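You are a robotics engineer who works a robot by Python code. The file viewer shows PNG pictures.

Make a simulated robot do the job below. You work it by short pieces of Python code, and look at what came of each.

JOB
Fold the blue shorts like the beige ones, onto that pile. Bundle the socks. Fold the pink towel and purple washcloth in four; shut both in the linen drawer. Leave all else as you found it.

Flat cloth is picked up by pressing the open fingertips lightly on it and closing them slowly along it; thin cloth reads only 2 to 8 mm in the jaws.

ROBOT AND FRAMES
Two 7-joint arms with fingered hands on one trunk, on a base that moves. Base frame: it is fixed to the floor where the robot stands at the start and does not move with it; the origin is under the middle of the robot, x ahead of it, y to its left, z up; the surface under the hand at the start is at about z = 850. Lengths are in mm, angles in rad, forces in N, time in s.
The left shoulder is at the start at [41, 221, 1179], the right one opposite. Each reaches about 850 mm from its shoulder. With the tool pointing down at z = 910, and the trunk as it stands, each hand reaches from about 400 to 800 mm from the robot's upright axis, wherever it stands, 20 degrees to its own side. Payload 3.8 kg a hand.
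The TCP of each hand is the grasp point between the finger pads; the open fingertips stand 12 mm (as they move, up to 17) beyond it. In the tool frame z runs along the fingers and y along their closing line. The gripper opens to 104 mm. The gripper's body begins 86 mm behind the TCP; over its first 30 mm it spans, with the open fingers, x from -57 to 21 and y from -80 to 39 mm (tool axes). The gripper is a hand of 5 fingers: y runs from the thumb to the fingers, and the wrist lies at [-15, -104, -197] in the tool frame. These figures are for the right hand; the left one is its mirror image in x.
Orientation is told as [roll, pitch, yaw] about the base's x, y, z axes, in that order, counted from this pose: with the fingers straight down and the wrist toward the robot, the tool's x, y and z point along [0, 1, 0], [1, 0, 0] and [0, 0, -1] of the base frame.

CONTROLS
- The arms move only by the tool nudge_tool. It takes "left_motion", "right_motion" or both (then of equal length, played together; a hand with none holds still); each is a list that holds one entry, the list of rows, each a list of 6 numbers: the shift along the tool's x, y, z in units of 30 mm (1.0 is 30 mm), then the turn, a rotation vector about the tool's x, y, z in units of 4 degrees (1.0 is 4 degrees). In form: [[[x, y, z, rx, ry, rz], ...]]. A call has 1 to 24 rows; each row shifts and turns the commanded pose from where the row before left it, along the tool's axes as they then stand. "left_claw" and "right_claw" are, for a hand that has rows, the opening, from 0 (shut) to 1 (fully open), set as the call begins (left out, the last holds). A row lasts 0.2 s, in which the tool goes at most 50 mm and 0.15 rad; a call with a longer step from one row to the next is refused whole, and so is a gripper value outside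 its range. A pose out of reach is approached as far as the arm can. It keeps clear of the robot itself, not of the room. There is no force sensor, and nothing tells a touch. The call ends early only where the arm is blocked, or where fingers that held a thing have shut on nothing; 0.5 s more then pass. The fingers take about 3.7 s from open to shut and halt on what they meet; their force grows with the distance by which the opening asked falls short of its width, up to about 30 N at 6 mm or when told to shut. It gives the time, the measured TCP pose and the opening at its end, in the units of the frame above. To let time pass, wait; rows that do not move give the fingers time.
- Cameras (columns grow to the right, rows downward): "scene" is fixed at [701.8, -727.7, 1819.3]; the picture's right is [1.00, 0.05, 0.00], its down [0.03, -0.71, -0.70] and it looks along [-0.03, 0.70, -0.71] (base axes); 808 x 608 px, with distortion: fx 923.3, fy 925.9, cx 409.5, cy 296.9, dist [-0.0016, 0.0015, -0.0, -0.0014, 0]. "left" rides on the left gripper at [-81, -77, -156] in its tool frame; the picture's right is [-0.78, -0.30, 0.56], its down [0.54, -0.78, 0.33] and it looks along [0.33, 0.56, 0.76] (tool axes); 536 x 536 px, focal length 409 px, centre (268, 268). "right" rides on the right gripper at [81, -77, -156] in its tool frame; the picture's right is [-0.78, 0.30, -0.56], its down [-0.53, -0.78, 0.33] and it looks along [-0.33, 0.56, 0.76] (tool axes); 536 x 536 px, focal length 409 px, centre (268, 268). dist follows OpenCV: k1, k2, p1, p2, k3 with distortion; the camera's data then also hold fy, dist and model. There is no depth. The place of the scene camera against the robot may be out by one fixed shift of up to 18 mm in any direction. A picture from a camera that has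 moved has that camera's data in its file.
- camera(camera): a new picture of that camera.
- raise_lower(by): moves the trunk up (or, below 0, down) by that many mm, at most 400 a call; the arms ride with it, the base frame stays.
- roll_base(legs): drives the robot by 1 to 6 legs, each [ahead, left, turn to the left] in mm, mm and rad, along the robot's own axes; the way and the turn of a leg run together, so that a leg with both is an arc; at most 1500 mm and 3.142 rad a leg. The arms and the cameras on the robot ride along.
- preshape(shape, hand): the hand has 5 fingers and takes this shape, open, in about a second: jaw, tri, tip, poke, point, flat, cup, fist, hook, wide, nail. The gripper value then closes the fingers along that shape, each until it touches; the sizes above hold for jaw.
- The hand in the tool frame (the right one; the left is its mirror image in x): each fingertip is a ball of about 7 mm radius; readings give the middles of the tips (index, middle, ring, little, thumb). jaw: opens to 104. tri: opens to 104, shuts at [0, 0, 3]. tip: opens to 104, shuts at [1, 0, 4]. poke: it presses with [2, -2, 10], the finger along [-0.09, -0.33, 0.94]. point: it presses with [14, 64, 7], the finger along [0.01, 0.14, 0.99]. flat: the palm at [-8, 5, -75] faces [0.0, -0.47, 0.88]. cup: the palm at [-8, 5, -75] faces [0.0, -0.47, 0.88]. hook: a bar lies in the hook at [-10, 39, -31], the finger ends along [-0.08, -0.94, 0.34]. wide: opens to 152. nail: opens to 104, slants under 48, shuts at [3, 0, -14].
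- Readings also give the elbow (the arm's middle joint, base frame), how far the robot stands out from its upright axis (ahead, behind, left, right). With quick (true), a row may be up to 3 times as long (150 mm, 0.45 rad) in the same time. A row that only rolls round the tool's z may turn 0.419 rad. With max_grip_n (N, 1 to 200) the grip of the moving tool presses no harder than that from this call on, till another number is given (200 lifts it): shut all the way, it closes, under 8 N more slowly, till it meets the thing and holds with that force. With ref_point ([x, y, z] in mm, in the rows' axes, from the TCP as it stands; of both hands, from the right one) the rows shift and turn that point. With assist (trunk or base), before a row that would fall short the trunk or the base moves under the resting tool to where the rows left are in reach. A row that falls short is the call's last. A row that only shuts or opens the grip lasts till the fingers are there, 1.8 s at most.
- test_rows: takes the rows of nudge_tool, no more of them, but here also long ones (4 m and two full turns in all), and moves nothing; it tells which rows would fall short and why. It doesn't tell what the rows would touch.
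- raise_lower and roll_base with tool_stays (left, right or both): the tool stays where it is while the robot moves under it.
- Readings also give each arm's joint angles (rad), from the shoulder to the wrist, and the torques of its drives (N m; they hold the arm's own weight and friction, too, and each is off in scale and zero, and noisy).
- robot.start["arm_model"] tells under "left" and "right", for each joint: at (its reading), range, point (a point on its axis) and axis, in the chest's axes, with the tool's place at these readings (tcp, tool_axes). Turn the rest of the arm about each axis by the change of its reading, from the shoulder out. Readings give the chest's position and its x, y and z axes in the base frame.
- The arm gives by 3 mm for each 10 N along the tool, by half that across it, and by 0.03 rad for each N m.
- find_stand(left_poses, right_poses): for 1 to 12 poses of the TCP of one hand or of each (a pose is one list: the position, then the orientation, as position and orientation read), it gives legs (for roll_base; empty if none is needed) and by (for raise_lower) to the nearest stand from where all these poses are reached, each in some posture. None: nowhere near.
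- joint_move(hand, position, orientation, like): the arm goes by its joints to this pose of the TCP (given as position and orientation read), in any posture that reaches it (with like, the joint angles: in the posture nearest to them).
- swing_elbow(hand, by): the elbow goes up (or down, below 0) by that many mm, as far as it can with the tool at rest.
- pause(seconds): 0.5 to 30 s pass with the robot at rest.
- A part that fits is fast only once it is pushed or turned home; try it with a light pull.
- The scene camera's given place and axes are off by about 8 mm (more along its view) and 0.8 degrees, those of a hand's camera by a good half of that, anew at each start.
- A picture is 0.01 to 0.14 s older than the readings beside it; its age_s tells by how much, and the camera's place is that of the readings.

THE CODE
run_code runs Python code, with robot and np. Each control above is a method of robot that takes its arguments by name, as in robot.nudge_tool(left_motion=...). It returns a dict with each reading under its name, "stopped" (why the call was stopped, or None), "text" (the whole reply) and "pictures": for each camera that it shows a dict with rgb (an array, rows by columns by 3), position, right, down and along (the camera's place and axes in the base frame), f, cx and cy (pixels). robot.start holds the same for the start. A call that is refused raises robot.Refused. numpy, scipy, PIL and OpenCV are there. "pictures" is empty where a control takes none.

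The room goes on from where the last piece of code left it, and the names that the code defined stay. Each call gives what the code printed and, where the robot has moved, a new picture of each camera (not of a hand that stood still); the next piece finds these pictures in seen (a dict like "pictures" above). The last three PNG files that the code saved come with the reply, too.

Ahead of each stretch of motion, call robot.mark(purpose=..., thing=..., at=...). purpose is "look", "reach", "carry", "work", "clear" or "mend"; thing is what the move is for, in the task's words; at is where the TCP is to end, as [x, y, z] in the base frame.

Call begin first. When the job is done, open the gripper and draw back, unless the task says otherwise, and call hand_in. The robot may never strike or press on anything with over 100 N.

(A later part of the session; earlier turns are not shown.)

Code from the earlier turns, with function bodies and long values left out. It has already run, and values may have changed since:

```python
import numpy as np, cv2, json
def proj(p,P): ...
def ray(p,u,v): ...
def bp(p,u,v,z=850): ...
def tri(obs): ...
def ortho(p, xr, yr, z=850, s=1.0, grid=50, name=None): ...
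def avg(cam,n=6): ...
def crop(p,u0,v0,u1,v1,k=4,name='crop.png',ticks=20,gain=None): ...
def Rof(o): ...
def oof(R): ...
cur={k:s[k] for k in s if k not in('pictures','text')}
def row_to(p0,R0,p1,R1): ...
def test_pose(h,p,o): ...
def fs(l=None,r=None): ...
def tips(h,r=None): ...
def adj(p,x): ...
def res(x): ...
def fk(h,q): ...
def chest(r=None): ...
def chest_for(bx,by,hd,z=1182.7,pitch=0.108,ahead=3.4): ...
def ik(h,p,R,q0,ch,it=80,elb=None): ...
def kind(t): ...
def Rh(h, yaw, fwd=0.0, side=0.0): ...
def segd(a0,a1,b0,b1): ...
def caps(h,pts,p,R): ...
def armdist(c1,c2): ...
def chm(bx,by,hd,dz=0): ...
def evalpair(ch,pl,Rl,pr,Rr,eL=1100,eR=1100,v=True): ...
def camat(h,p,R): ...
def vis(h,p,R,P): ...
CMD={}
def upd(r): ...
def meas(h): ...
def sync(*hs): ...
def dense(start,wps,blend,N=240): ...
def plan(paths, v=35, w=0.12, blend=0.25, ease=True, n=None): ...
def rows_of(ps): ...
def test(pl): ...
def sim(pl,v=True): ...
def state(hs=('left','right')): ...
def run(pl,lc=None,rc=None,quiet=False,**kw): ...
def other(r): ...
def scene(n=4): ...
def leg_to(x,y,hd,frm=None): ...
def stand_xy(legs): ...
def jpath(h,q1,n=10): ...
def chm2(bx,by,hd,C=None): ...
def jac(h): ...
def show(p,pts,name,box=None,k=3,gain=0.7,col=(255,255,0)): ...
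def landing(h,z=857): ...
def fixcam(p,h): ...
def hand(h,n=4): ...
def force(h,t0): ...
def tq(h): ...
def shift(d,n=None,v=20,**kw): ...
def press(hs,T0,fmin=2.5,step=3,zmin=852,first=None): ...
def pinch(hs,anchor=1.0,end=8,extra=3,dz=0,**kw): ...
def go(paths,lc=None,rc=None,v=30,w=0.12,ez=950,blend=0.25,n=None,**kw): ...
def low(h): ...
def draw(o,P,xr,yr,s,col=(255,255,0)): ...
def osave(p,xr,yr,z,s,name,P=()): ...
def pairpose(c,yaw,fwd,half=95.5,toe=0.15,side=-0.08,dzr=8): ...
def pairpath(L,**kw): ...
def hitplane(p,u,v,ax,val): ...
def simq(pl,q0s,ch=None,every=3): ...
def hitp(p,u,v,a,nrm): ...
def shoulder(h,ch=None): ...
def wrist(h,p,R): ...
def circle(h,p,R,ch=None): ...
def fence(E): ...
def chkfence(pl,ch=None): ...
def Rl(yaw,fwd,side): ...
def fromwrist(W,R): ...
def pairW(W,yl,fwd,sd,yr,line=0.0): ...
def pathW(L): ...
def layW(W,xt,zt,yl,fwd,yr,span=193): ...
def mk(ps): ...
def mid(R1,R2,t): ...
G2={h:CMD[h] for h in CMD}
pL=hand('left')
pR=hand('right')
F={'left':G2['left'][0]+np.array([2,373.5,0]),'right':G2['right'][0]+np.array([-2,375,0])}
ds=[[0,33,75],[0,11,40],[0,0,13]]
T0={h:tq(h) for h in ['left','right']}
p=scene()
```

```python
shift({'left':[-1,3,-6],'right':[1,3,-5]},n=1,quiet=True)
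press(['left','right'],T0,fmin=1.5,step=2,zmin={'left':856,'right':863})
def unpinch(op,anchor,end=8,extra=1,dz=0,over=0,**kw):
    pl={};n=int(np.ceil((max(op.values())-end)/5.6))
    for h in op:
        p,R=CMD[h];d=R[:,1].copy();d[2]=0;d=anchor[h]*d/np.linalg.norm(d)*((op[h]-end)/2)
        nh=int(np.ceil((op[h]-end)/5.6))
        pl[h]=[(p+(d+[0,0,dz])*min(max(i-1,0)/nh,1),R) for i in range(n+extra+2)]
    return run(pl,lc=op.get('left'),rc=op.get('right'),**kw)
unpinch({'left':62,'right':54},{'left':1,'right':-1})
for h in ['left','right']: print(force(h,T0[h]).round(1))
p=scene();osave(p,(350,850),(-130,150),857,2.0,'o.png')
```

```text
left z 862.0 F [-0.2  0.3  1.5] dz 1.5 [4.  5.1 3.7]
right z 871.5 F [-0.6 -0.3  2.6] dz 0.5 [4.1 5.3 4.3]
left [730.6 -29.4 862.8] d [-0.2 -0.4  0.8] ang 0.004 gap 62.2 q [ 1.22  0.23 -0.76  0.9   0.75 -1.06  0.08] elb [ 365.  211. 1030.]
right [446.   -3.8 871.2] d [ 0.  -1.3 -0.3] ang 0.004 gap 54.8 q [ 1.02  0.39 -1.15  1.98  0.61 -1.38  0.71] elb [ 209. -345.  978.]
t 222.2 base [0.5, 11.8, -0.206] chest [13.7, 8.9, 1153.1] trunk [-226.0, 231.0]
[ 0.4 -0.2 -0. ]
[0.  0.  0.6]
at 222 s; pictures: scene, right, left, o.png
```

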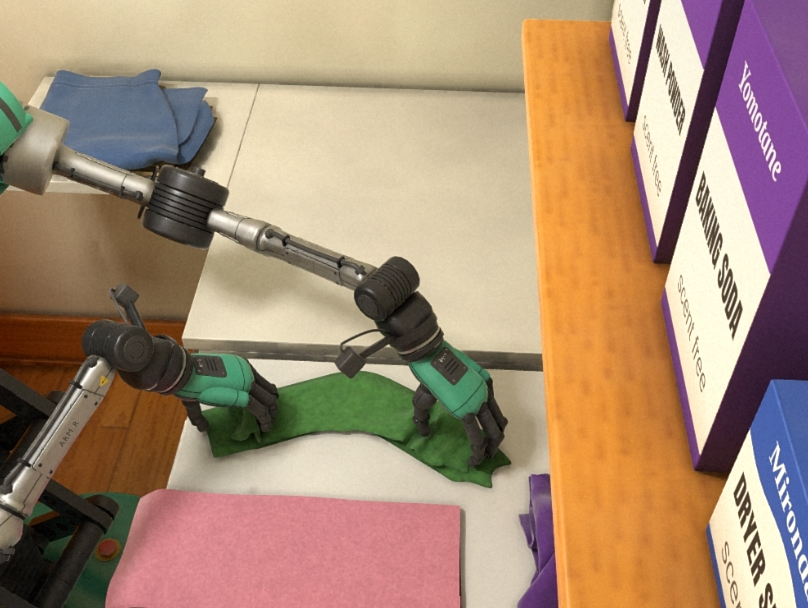

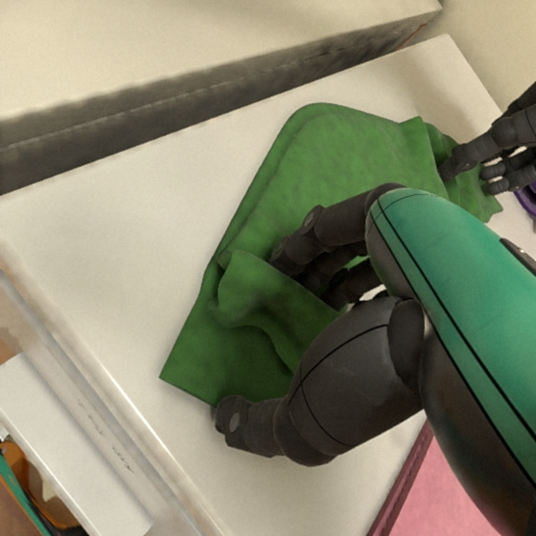

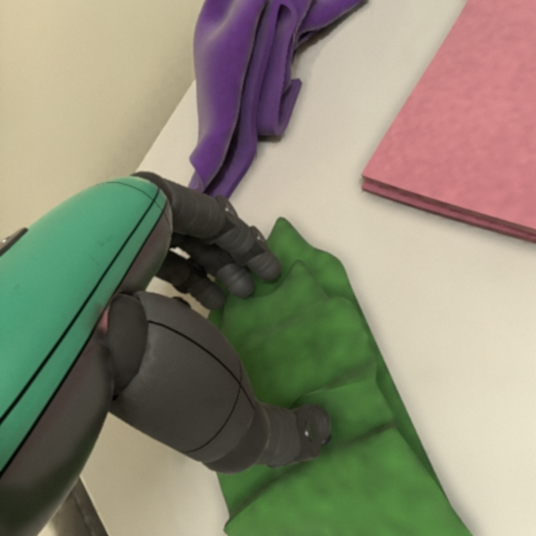

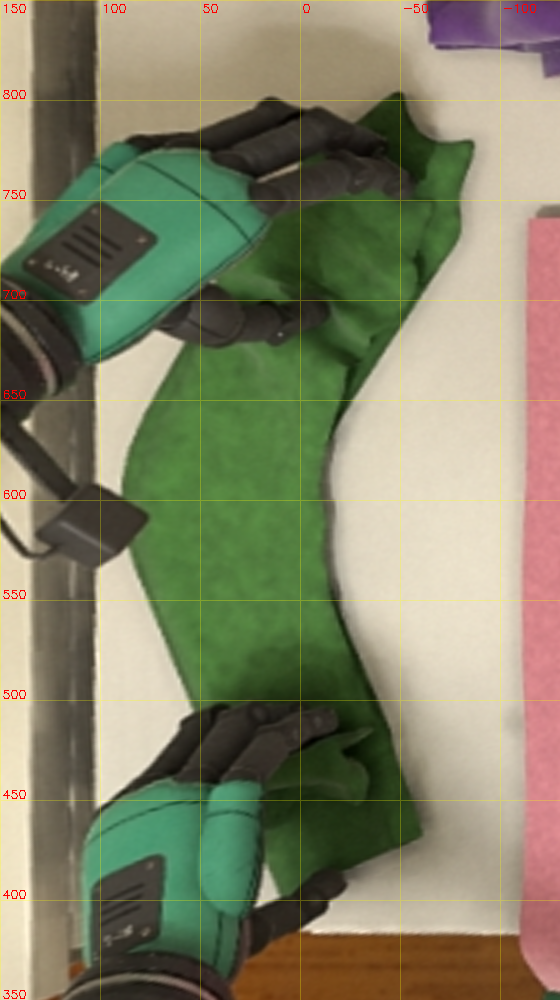

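```python
robot.mark(purpose='reach',thing='both socks toes',at=[708,-16,858])
press(['left'],T0,fmin=3.5,step=2,zmin=855,first=3)
pinch(['left'],anchor=1)
robot.mark(purpose='work',thing='sock cuff',at=[380,-35,874])
p0,R=CMD['right'];ax=np.array([np.cos(0.43),np.sin(0.43),0])
go({'right':[(p0-8*ax+[0,0,2],R),(p0-66*ax+[0,0,2],R)]},v=12)
p=scene();osave(p,(350,850),(-130,150),857,2.0,'o.png')
```

```text
left z 859.0 F [0.6 0.4 1.1] dz 1.5 [4.3 4.2 2.8]
left z 857.0 F [-0.6  1.2  3.5] dz 2.8 [4.3 4.2 2.8]
left [707.2 -16.  860.7] d [-0.4 -0.6  3.7] ang 0.004 gap 0.0 q [ 1.13  0.32 -0.75  1.1   0.73 -1.11  0.14] elb [ 355.  240. 1010.]
t 226.3 base [0.5, 11.8, -0.206] chest [13.2, 8.9, 1153.1] trunk [-226.0, 231.0]
right maxerr 0 min elbow z 974 end q [ 0.95  0.55 -1.15  2.23  0.59 -1.43  0.78] elbow [ 176. -382.  974.] ext 327
8 rows: every row is in reach
right [386.3 -30.6 873.3] d [ 0.3 -0.6 -0.2] ang 0.002 gap 54.2 q [ 0.94  0.55 -1.14  2.23  0.59 -1.44  0.77] elb [ 175. -382.  973.]
t 229.1 base [0.5, 11.8, -0.206] chest [13.2, 8.9, 1153.1] trunk [-226.0, 231.0]
at 229 s; pictures: scene, right, left, o.png
```

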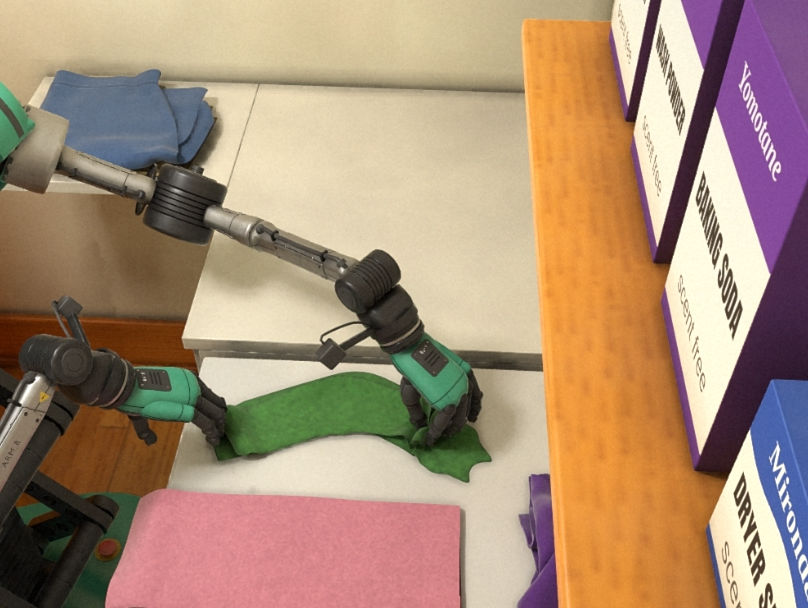

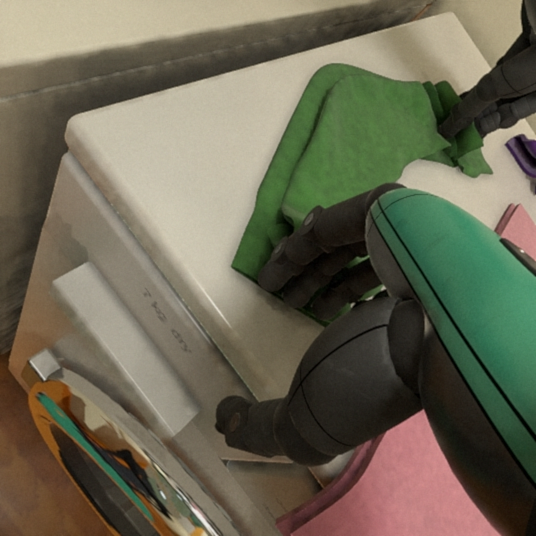

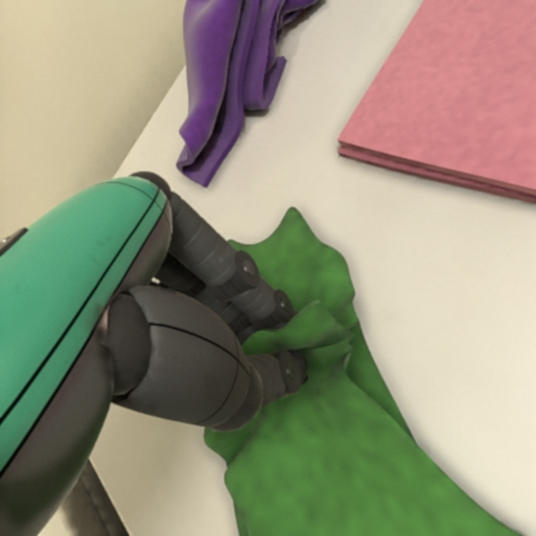

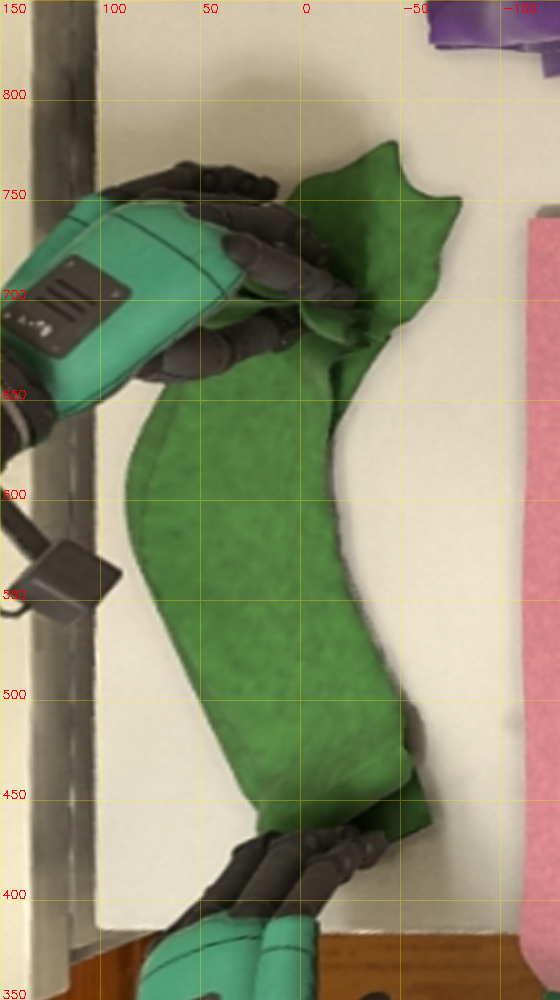

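```python
pL=hand('left',8);pR=hand('right',8)
crop(pR,200,40,520,340,3,'c1.png',gain=0.55);crop(pL,190,190,450,480,3,'c2.png',gain=0.55);crop(p,190,360,510,500,4,'c3.png',gain=0.55)
print(tips('left').round(1),cur['left_finger_gap'])
```

```text
[[704.7 -22.9 857. ]
 [713.5  -7.5 855. ]
 [720.9   7.8 859.7]
 [756.5   6.2 871.6]
 [695.4  -9.  856.3]] 0.0
at 229 s; pictures: c1.png, c2.png, c3.png
```

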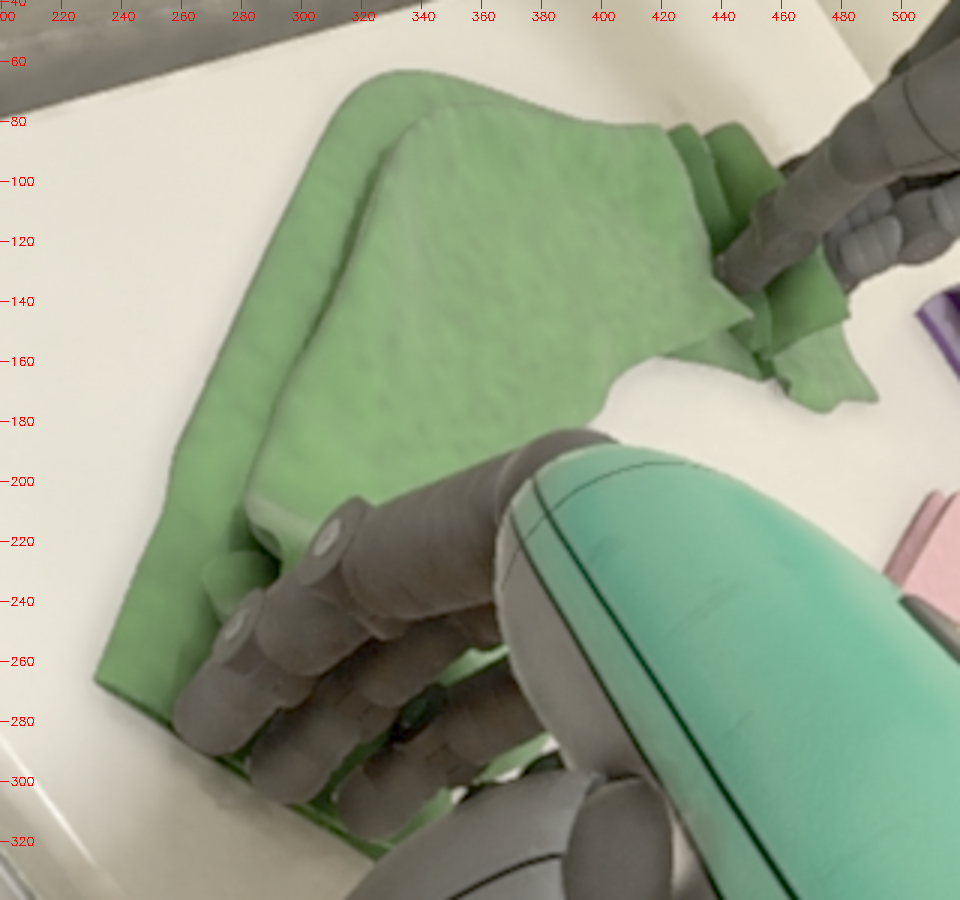

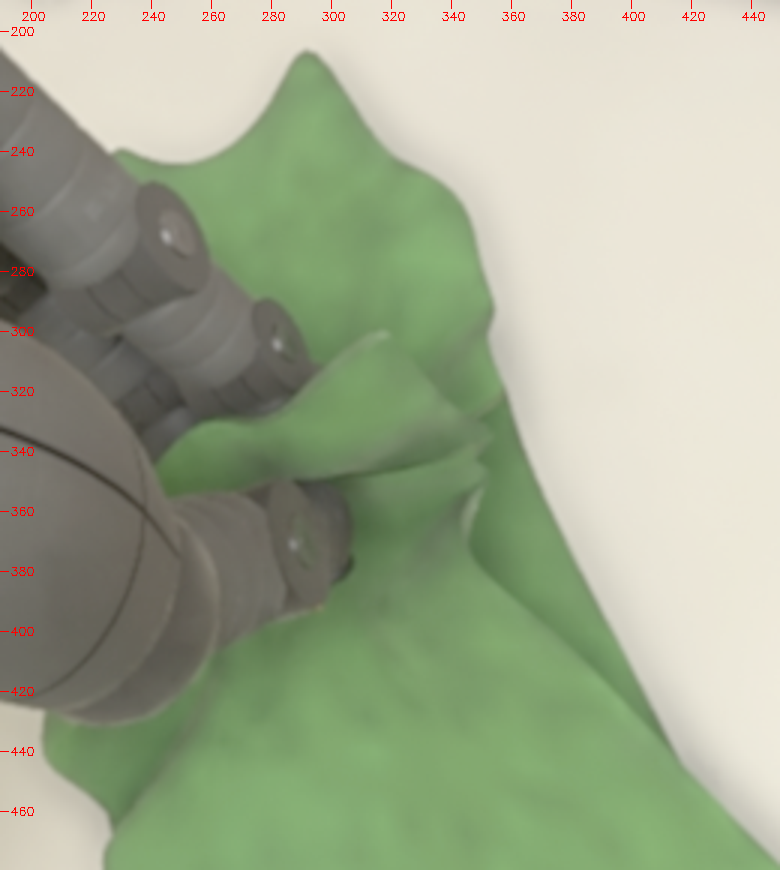

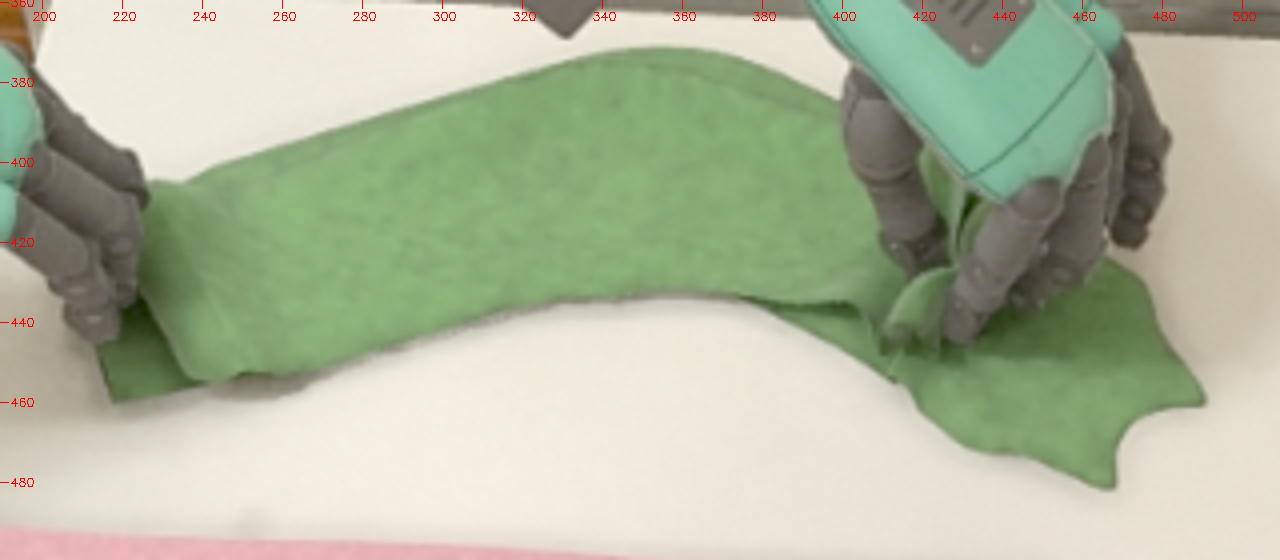

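```python
robot.mark(purpose='work',thing='socks, first turn of the roll',at=[605,42,875])
P1,R1=CMD['left'];fx=np.array([np.cos(-0.53),np.sin(-0.53),0])
p0,R=CMD['right']
go({'left':[(P1-6*fx+[0,0,22],R1),(P1-35*fx+[0,0,50],R1)],'right':[(p0+[-4,-4,15],R),(p0+[-15,-50,45],R)]},v=16)
p=scene();crop(p,190,330,510,500,3,'c3.png',gain=0.6)
```

```text
left maxerr 0 min elbow z 1009 end q [ 1.1   0.44 -0.72  1.36  0.75 -1.26  0.23] elbow [ 349.  274. 1009.] ext 520
right maxerr 0 min elbow z 972 end q [ 0.96  0.71 -1.    2.37  0.77 -1.48  0.73] elbow [ 154. -421.  997.] ext 289
arm gap 142
7 rows: every row is in reach
left [676.4   2.2 907.8] d [-1.  -0.1  0.8] ang 0.004 gap 0.0 q [ 1.11  0.45 -0.74  1.36  0.77 -1.25  0.24] elb [ 350.  277. 1012.]
right [371.2 -80.4 917.7] d [ 0.2 -0.4 -0.8] ang 0.002 gap 54.2 q [ 0.96  0.71 -0.99  2.37  0.77 -1.48  0.73] elb [ 153. -421.  997.]
t 231.0 base [0.5, 11.8, -0.206] chest [13.5, 8.9, 1153.5] trunk [-226.0, 231.0]
at 231 s; pictures: scene, right, left, c3.png
```

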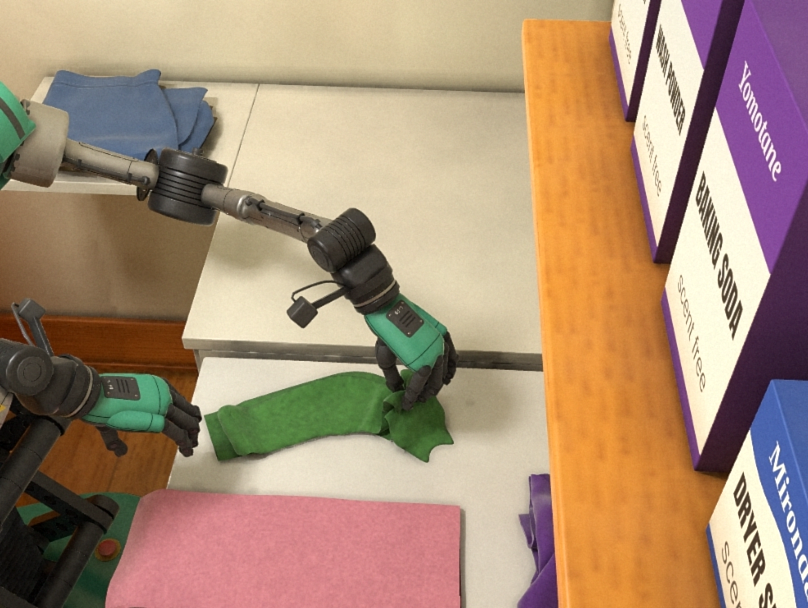

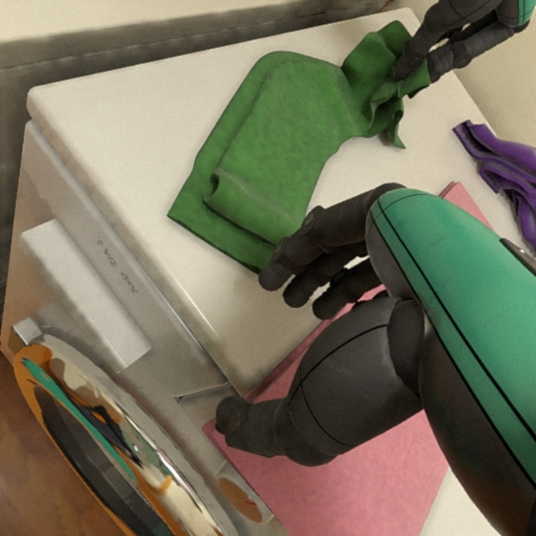

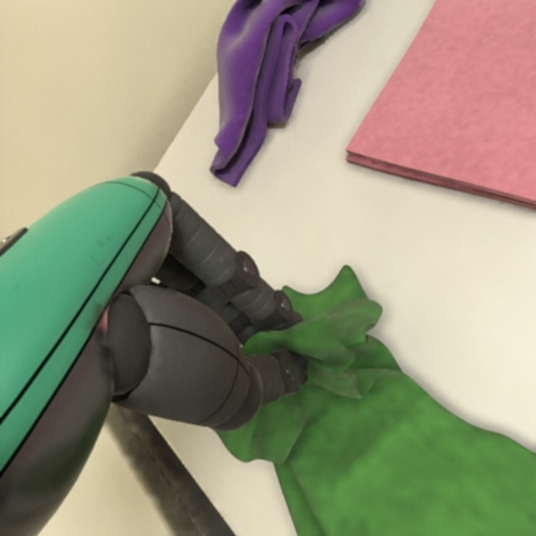

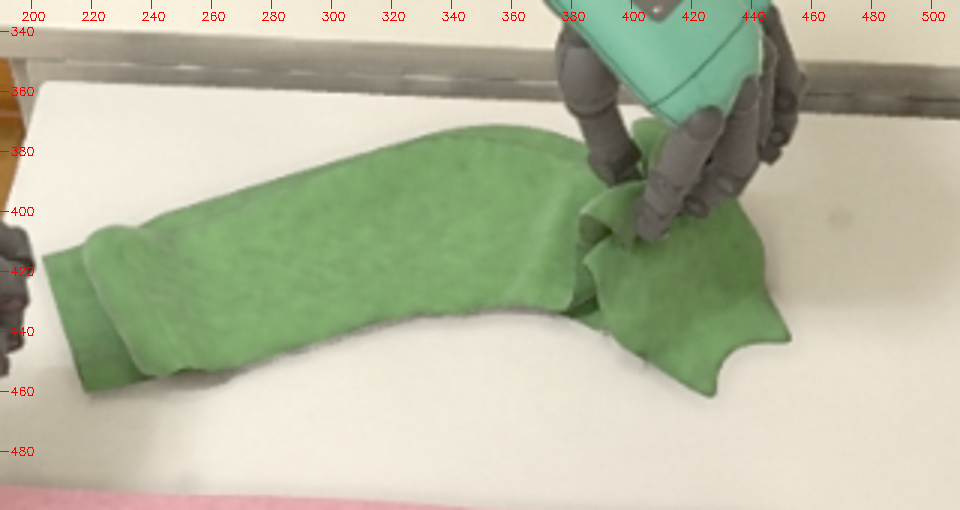

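```python
TW1=hand('right',8)
go({'left':[(P1-65*fx+[0,0,56],R1),(P1-95*fx+[0,-2,42],R1),(P1-112*fx+[0,-4,22],R1)]},v=18)
p=scene();crop(p,190,330,510,500,3,'c3.png',gain=0.6)
pR=hand('right');crop(pR,160,0,460,260,3,'c1.png',gain=0.55)
```

```text
left maxerr 0 min elbow z 985 end q [ 0.89  0.65 -0.7   1.72  0.76 -1.26  0.36] elbow [308. 338. 985.] ext 451
7 rows: every row is in reach
left [610.6  37.1 880.5] d [-0.3 -0.2  1.5] ang 0.005 gap 0.0 q [ 0.88  0.64 -0.69  1.72  0.76 -1.27  0.35] elb [308. 338. 984.]
t 232.9 base [0.5, 11.8, -0.206] chest [13.5, 8.9, 1153.5] trunk [-226.0, 231.0]
at 233 s; pictures: scene, left, c3.png, c1.png
```

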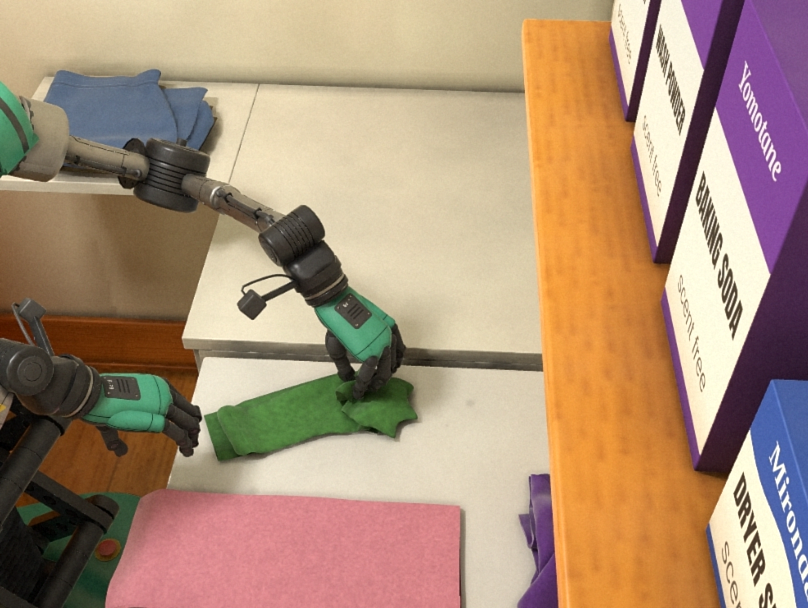

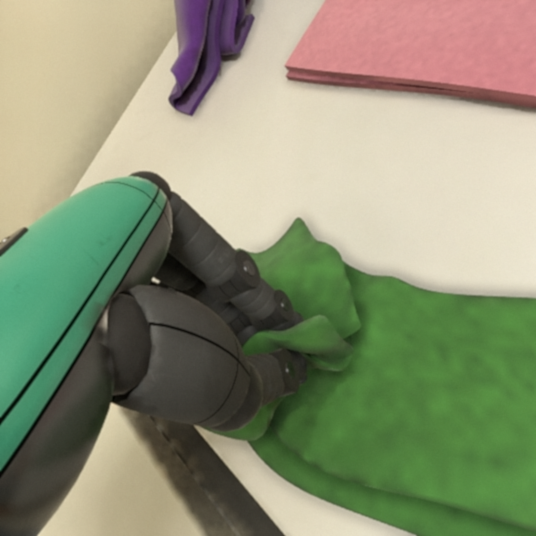

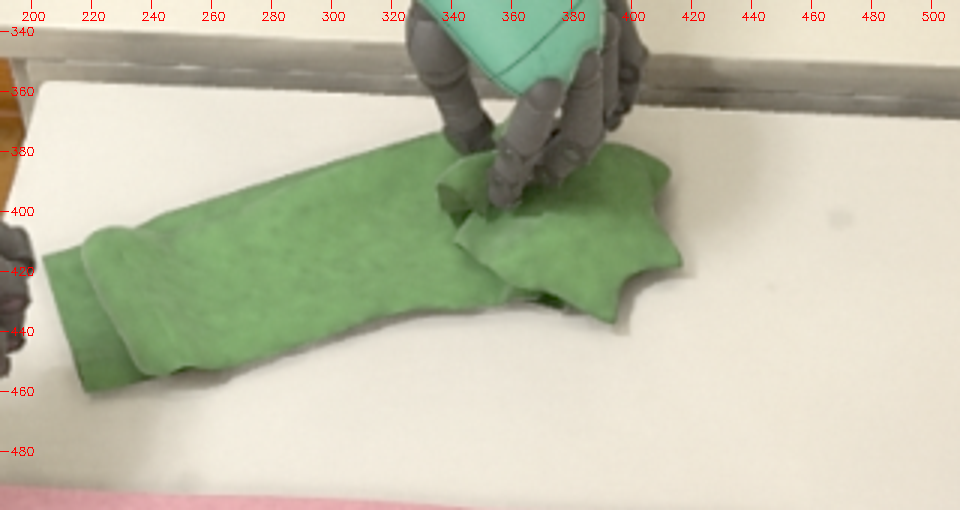

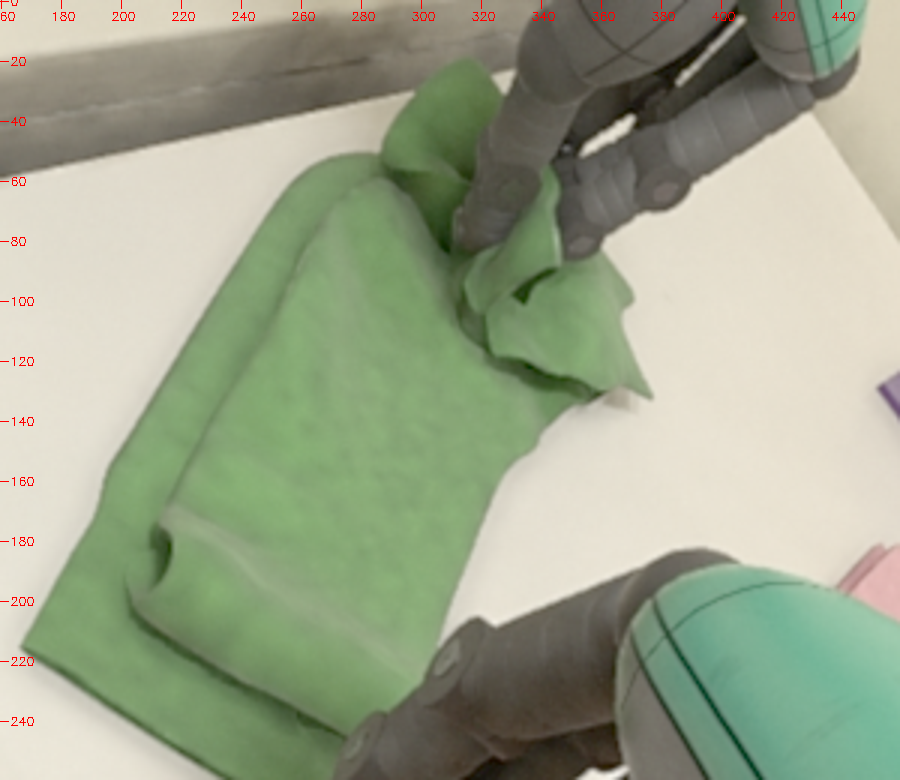

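```python
osave(p,(380,740),(-100,130),868,2.5,'o.png',landing('left',868))
pL=hand('left');osave(pL,(500,740),(-100,130),868,2.5,'oL.png')
RG=Rh('left',-0.45,-0.12,-0.03)
RE=Rh('left',0.25,0.45,-0.03)
pl=plan({'left':[(np.array([625,28,905.]),R1),(np.array([660,8,900.]),RG),(np.array([660,8,865.]),RG),(np.array([640,15,915.]),mid(RG,RE,0.25)),(np.array([595,20,940.]),mid(RG,RE,0.6)),(np.array([540,18,900.]),RE)],
 'right':[(CMD['right'][0]+[0,-40,10],CMD['right'][1])]},v=20)
r=simq(pl,{});print([round(armdist(a[3],b[3])) for a,b in zip(r['left'],r['right'])]);test(pl)
```

```text
left 0 [611.  37. 879.] e0 [ 0.88  0.64 -0.69  1.72  0.75 -1.26  0.35] elb [308. 337. 983.] ext 451
left 3 [637.  21. 903.] e0 [ 1.02  0.54 -0.71  1.56  0.76 -1.35  0.34] elb [ 334.  304. 1000.] ext 483
left 6 [660.   8. 872.] e0 [ 1.1   0.42 -0.77  1.32  0.73 -1.34  0.33] elb [ 349.  267. 1007.] ext 527
left 9 [639.  15. 913.] e0 [ 1.04  0.51 -0.76  1.62  0.56 -1.42  0.61] elb [337. 294. 999.] ext 472
left 12 [591.  20. 936.] e0 [ 0.93  0.56 -0.82  1.96  0.21 -1.6   1.  ] elb [318. 313. 980.] ext 395
left 15 [547.  18. 905.] e0 [ 0.81  0.53 -0.99  2.08 -0.2  -1.75  1.3 ] elb [294. 307. 951.] ext 366
left 16 [540.  18. 900.] e0 [ 0.79  0.52 -1.03  2.08 -0.27 -1.78  1.34] elb [291. 304. 946.] ext 365
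right 0 [371. -80. 918.] e0 [ 0.96  0.71 -0.99  2.38  0.76 -1.48  0.73] elb [ 154. -420.  997.] ext 289
right 3 [371. -86. 920.] e0 [ 0.95  0.73 -0.98  2.38  0.78 -1.47  0.72] elb [ 149. -425.  999.] ext 287
right 6 [371. -95. 922.] e0 [ 0.95  0.76 -0.96  2.39  0.8  -1.46  0.71] elb [ 144. -431. 1003.] ext 285
right 9 [ 371. -103.  924.] e0 [ 0.94  0.79 -0.94  2.4   0.83 -1.44  0.69] elb [ 138. -437. 1006.] ext 283
right 12 [ 371. -111.  926.] e0 [ 0.94  0.82 -0.92  2.4   0.85 -1.43  0.68] elb [ 132. -443. 1010.] ext 282
right 15 [ 371. -119.  928.] e0 [ 0.93  0.85 -0.9   2.41  0.88 -1.42  0.66] elb [ 126. -448. 1013.] ext 280
right 16 [ 371. -120.  928.] e0 [ 0.93  0.85 -0.9   2.41  0.88 -1.42  0.66] elb [ 126. -449. 1014.] ext 280
gap -6
[99, 103, 111, 124, 140, 146, 143, 136, 128, 119, 102, 84, 65, 41, 19, 3, -6]
16 rows: every row is in reach
at 236 s; pictures: scene, o.png, oL.png
```

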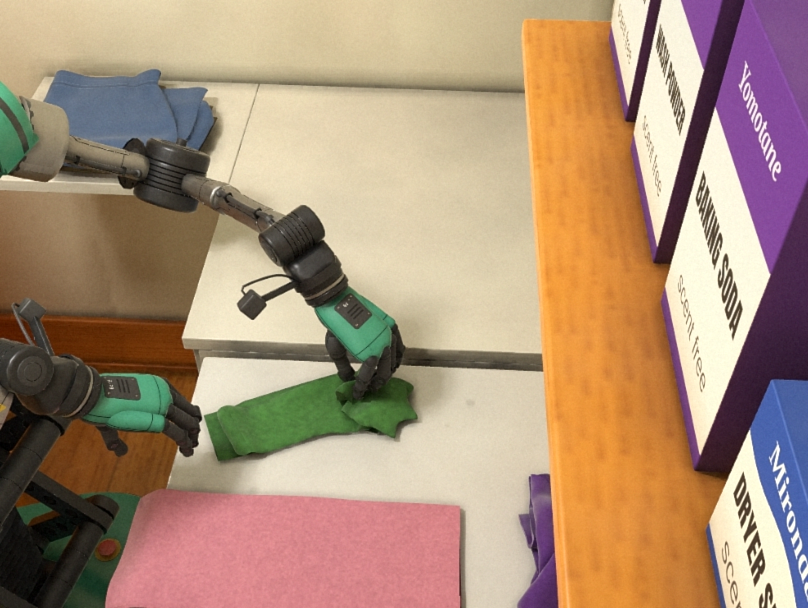

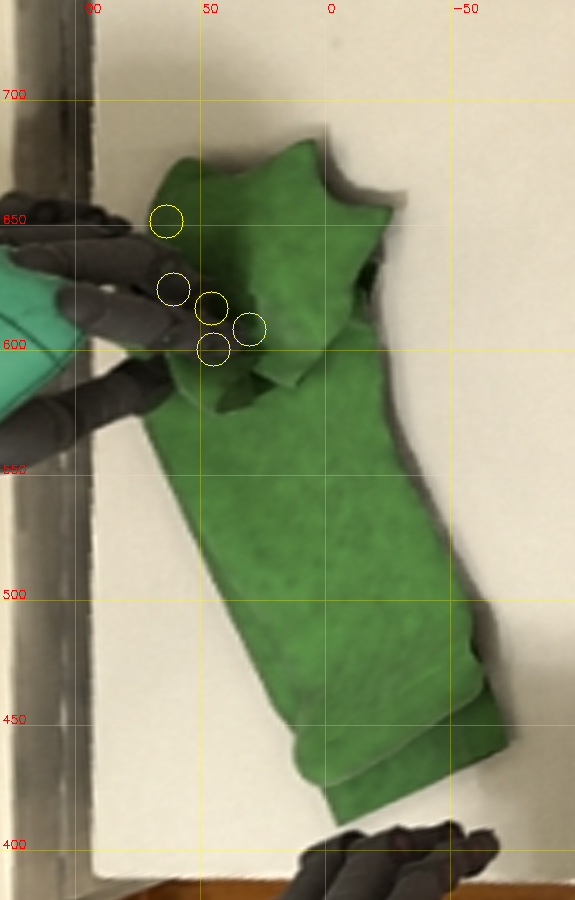

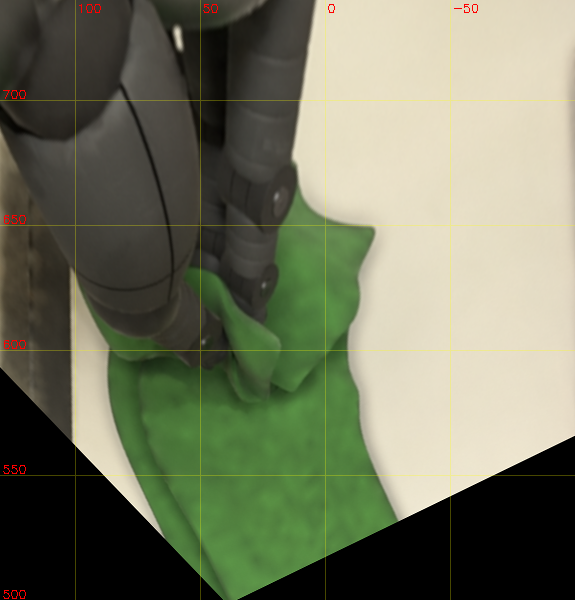

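```python
robot.mark(purpose='reach',thing='rolled end of the socks',at=[648,24,865])
Pa=CMD['left'][0];RG=Rh('left',-0.47,-0.15,-0.03)
RRw=Rh('right',0.35,0.1,-0.03)
pl=plan({'left':[(Pa+4*fx+[0,0,2],R1),(Pa+10*fx+[0,0,8],R1),(Pa+18*fx+[0,0,27],mid(R1,RG,0.3)),(np.array([648,21,902.]),RG),(np.array([649,21,878.]),RG)],
 'right':[(np.array([415,-185,935.]),RRw)]},v=9,w=0.08)
r=sim(pl)
if test(pl): run(pl,lc=38)
T0['left']=tq('left')
p=scene();osave(p,(500,740),(-100,130),862,3,'o.png',landing('left',862))
pL=hand('left');osave(pL,(500,740),(-100,130),862,3,'oL.png',landing('left',862));print(tips('left').round())
```

```text
left maxerr 0 min elbow z 983 end q [ 1.09  0.45 -0.76  1.36  0.77 -1.39  0.3 ] elbow [ 347.  277. 1008.] ext 520
right maxerr 0 min elbow z 997 end q [ 0.87  1.03 -0.79  2.33  0.93 -1.2   0.57] elbow [  85. -476. 1037.] ext 301
arm gap 99
15 rows: every row is in reach
left [648.9  20.6 879.2] d [-0.1 -0.4  1.2] ang 0.002 gap 38.2 q [ 1.09  0.45 -0.75  1.36  0.77 -1.4   0.3 ] elb [ 347.  277. 1007.]
right [ 415.2 -185.4  934.3] d [ 0.2 -0.4 -0.7] ang 0.004 gap 54.2 q [ 0.86  1.03 -0.78  2.33  0.93 -1.2   0.57] elb [  84. -476. 1035.]
t 239.6 base [0.5, 11.8, -0.206] chest [13.4, 8.8, 1153.5] trunk [-226.0, 231.0]
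[[668.   5. 871.]
 [676.  19. 871.]
 [685.  33. 875.]
 [696.  46. 886.]
 [625.  33. 880.]]
at 240 s; pictures: scene, right, left, o.png, oL.png
```

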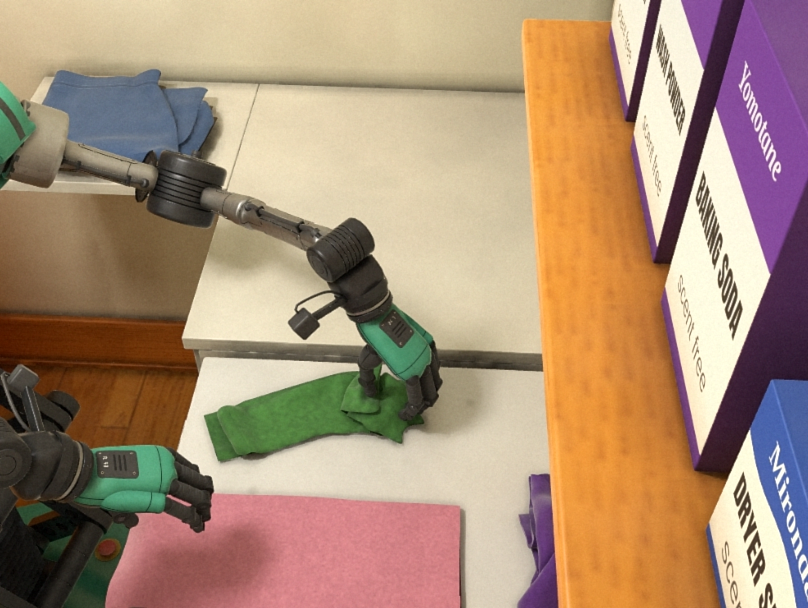

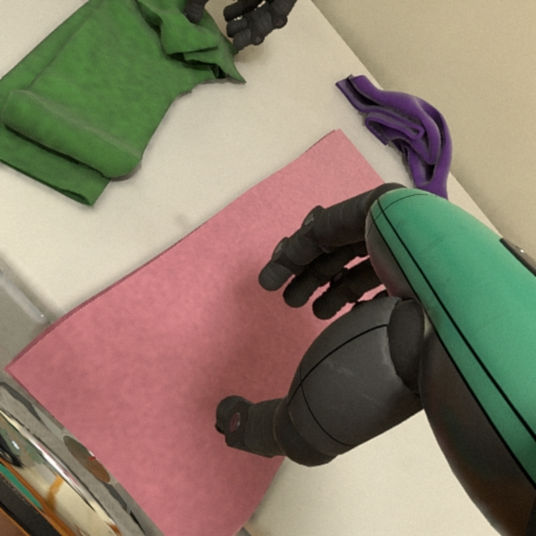

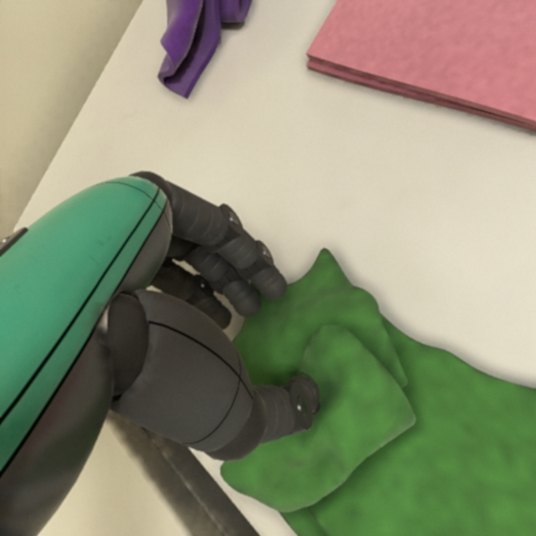

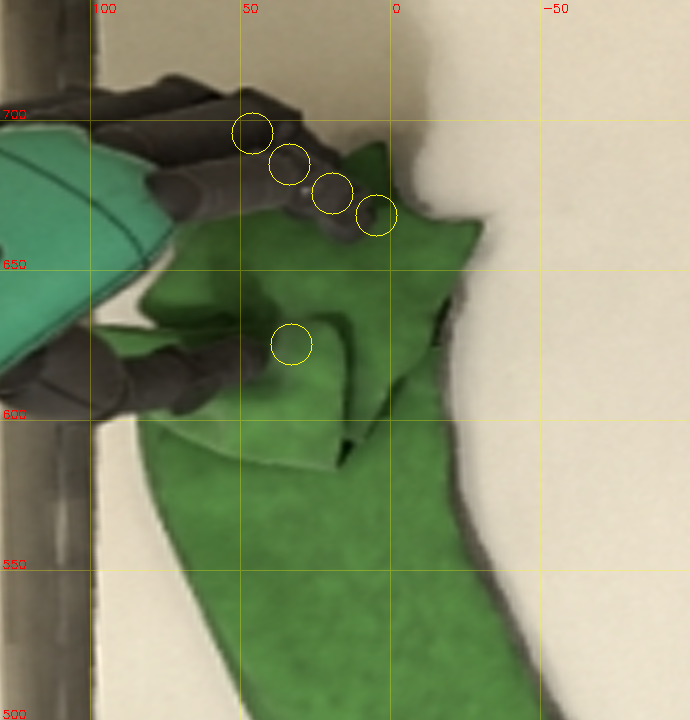

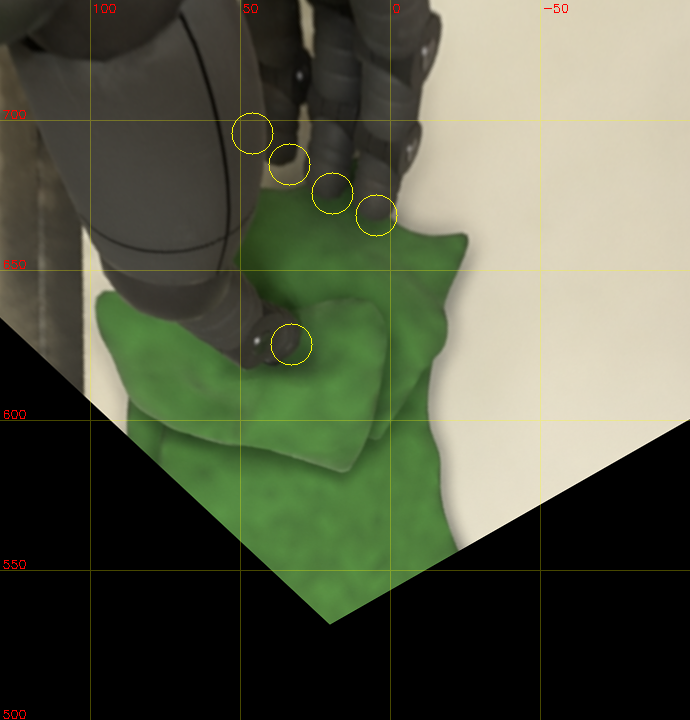

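```python
press(['left'],T0,fmin=4,step=2.5,zmin=860,first=10)
pinch(['left'],anchor=1,end=12)
print(tips('left').round())
p=scene();crop(p,190,330,510,500,3,'c3.png',gain=0.6)
pR=hand('right');crop(pR,60,0,340,160,4,'c1.png',gain=0.55)
```

```text
left z 868.0 F [-0.   0.  -0.1] dz 1.4 [4.4 3.7 3. ]
left z 865.5 F [ 0.1 -0.   1. ] dz 2.7 [4.4 3.7 3. ]
left z 863.0 F [-0.7  0.3  2.7] dz 2.9 [4.4 3.7 3.2]
left z 860.5 F [-0.2 -0.3  4. ] dz 4.1 [4.4 3.7 3.2]
left [636.5  26.1 866.8] d [-0.3 -1.1  6.3] ang 0.002 gap 0.0 q [ 1.05  0.49 -0.77  1.42  0.78 -1.38  0.33] elb [ 340.  290. 1001.]
t 243.8 base [0.5, 11.8, -0.206] chest [12.5, 8.9, 1153.5] trunk [-226.0, 231.0]
[[637.  19. 863.]
 [643.  34. 863.]
 [649.  50. 865.]
 [658.  63. 877.]
 [622.  33. 866.]]
at 244 s; pictures: scene, left, c3.png, c1.png
```

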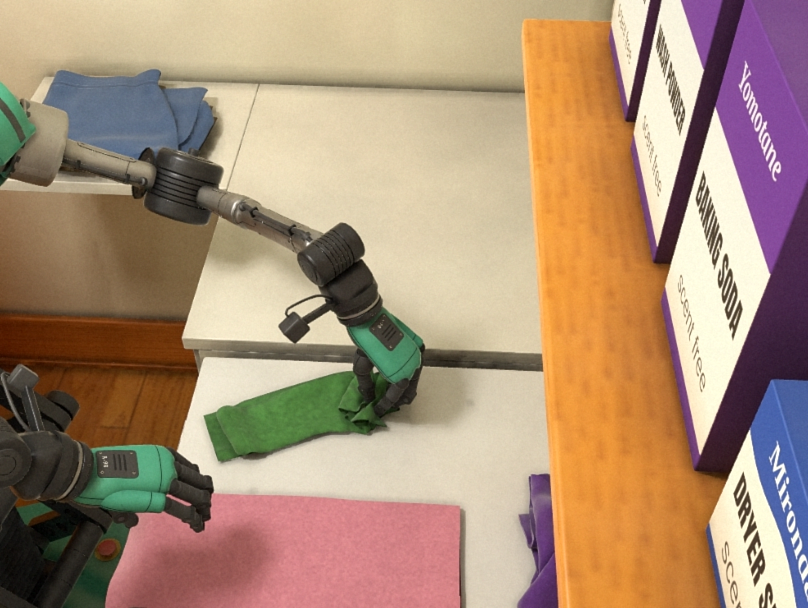

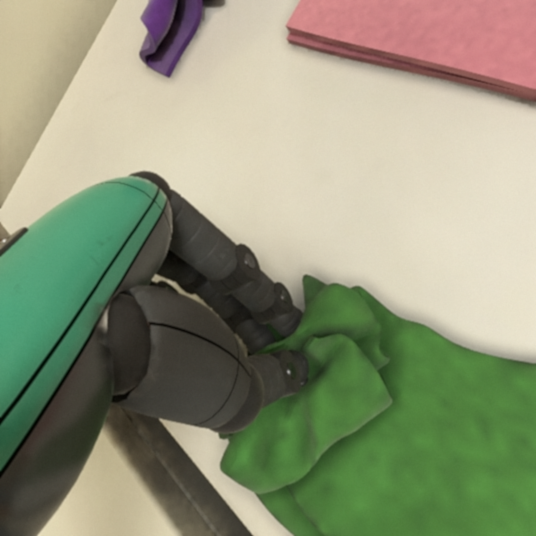

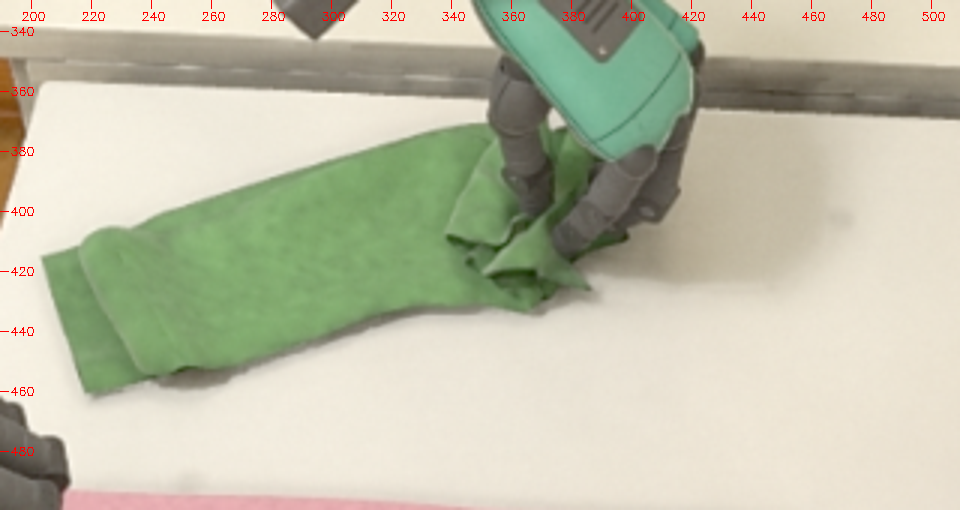

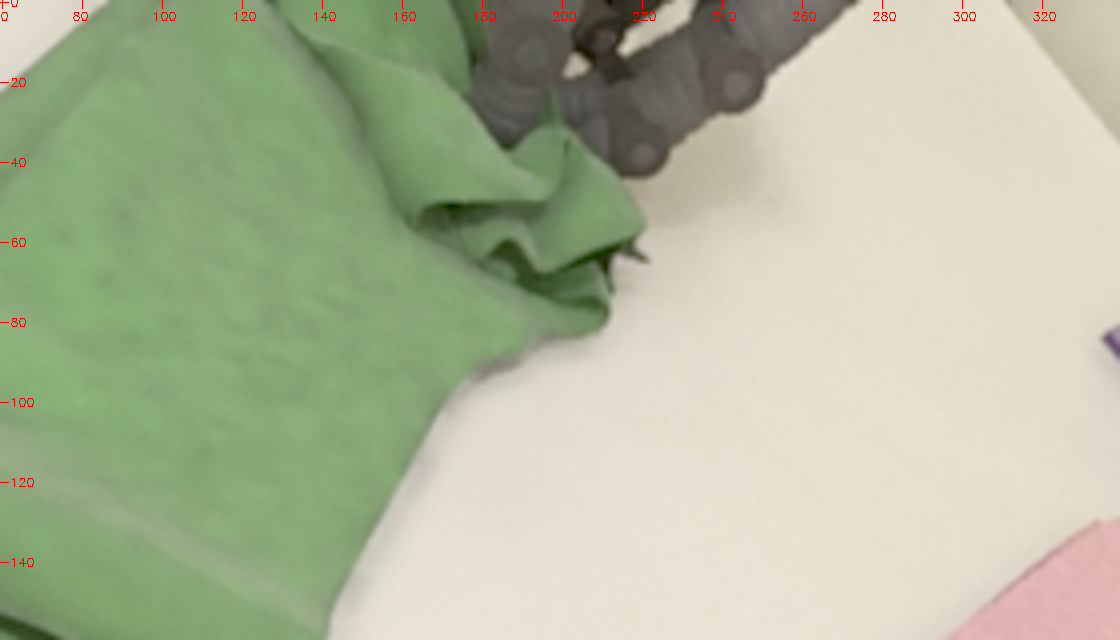

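```python
robot.mark(purpose='work',thing='socks, second turn of the roll',at=[545,12,888])
P2=CMD['left'][0].copy();RE=Rh('left',0.12,0.3,-0.03)
go({'left':[(P2+[-3,1,22],mid(RG,RE,0.08)),(P2+[-24,3,50],mid(RG,RE,0.35))]},v=16,w=0.09)
p=scene();crop(p,190,330,510,500,3,'c3.png',gain=0.6)
pR=hand('right');crop(pR,60,0,340,160,4,'c1.png',gain=0.55)
```

```text
left maxerr 0 min elbow z 995 end q [ 0.98  0.58 -0.75  1.74  0.58 -1.46  0.67] elbow [325. 317. 995.] ext 446
6 rows: every row is in reach
left [612.   29.8 911.7] d [-0.8 -0.4  1.2] ang 0.003 gap 0.0 q [ 0.98  0.58 -0.74  1.75  0.58 -1.47  0.66] elb [326. 317. 994.]
t 246.0 base [0.5, 11.8, -0.206] chest [13.6, 9.0, 1153.6] trunk [-226.0, 231.0]
at 246 s; pictures: scene, left, c3.png, c1.png
```

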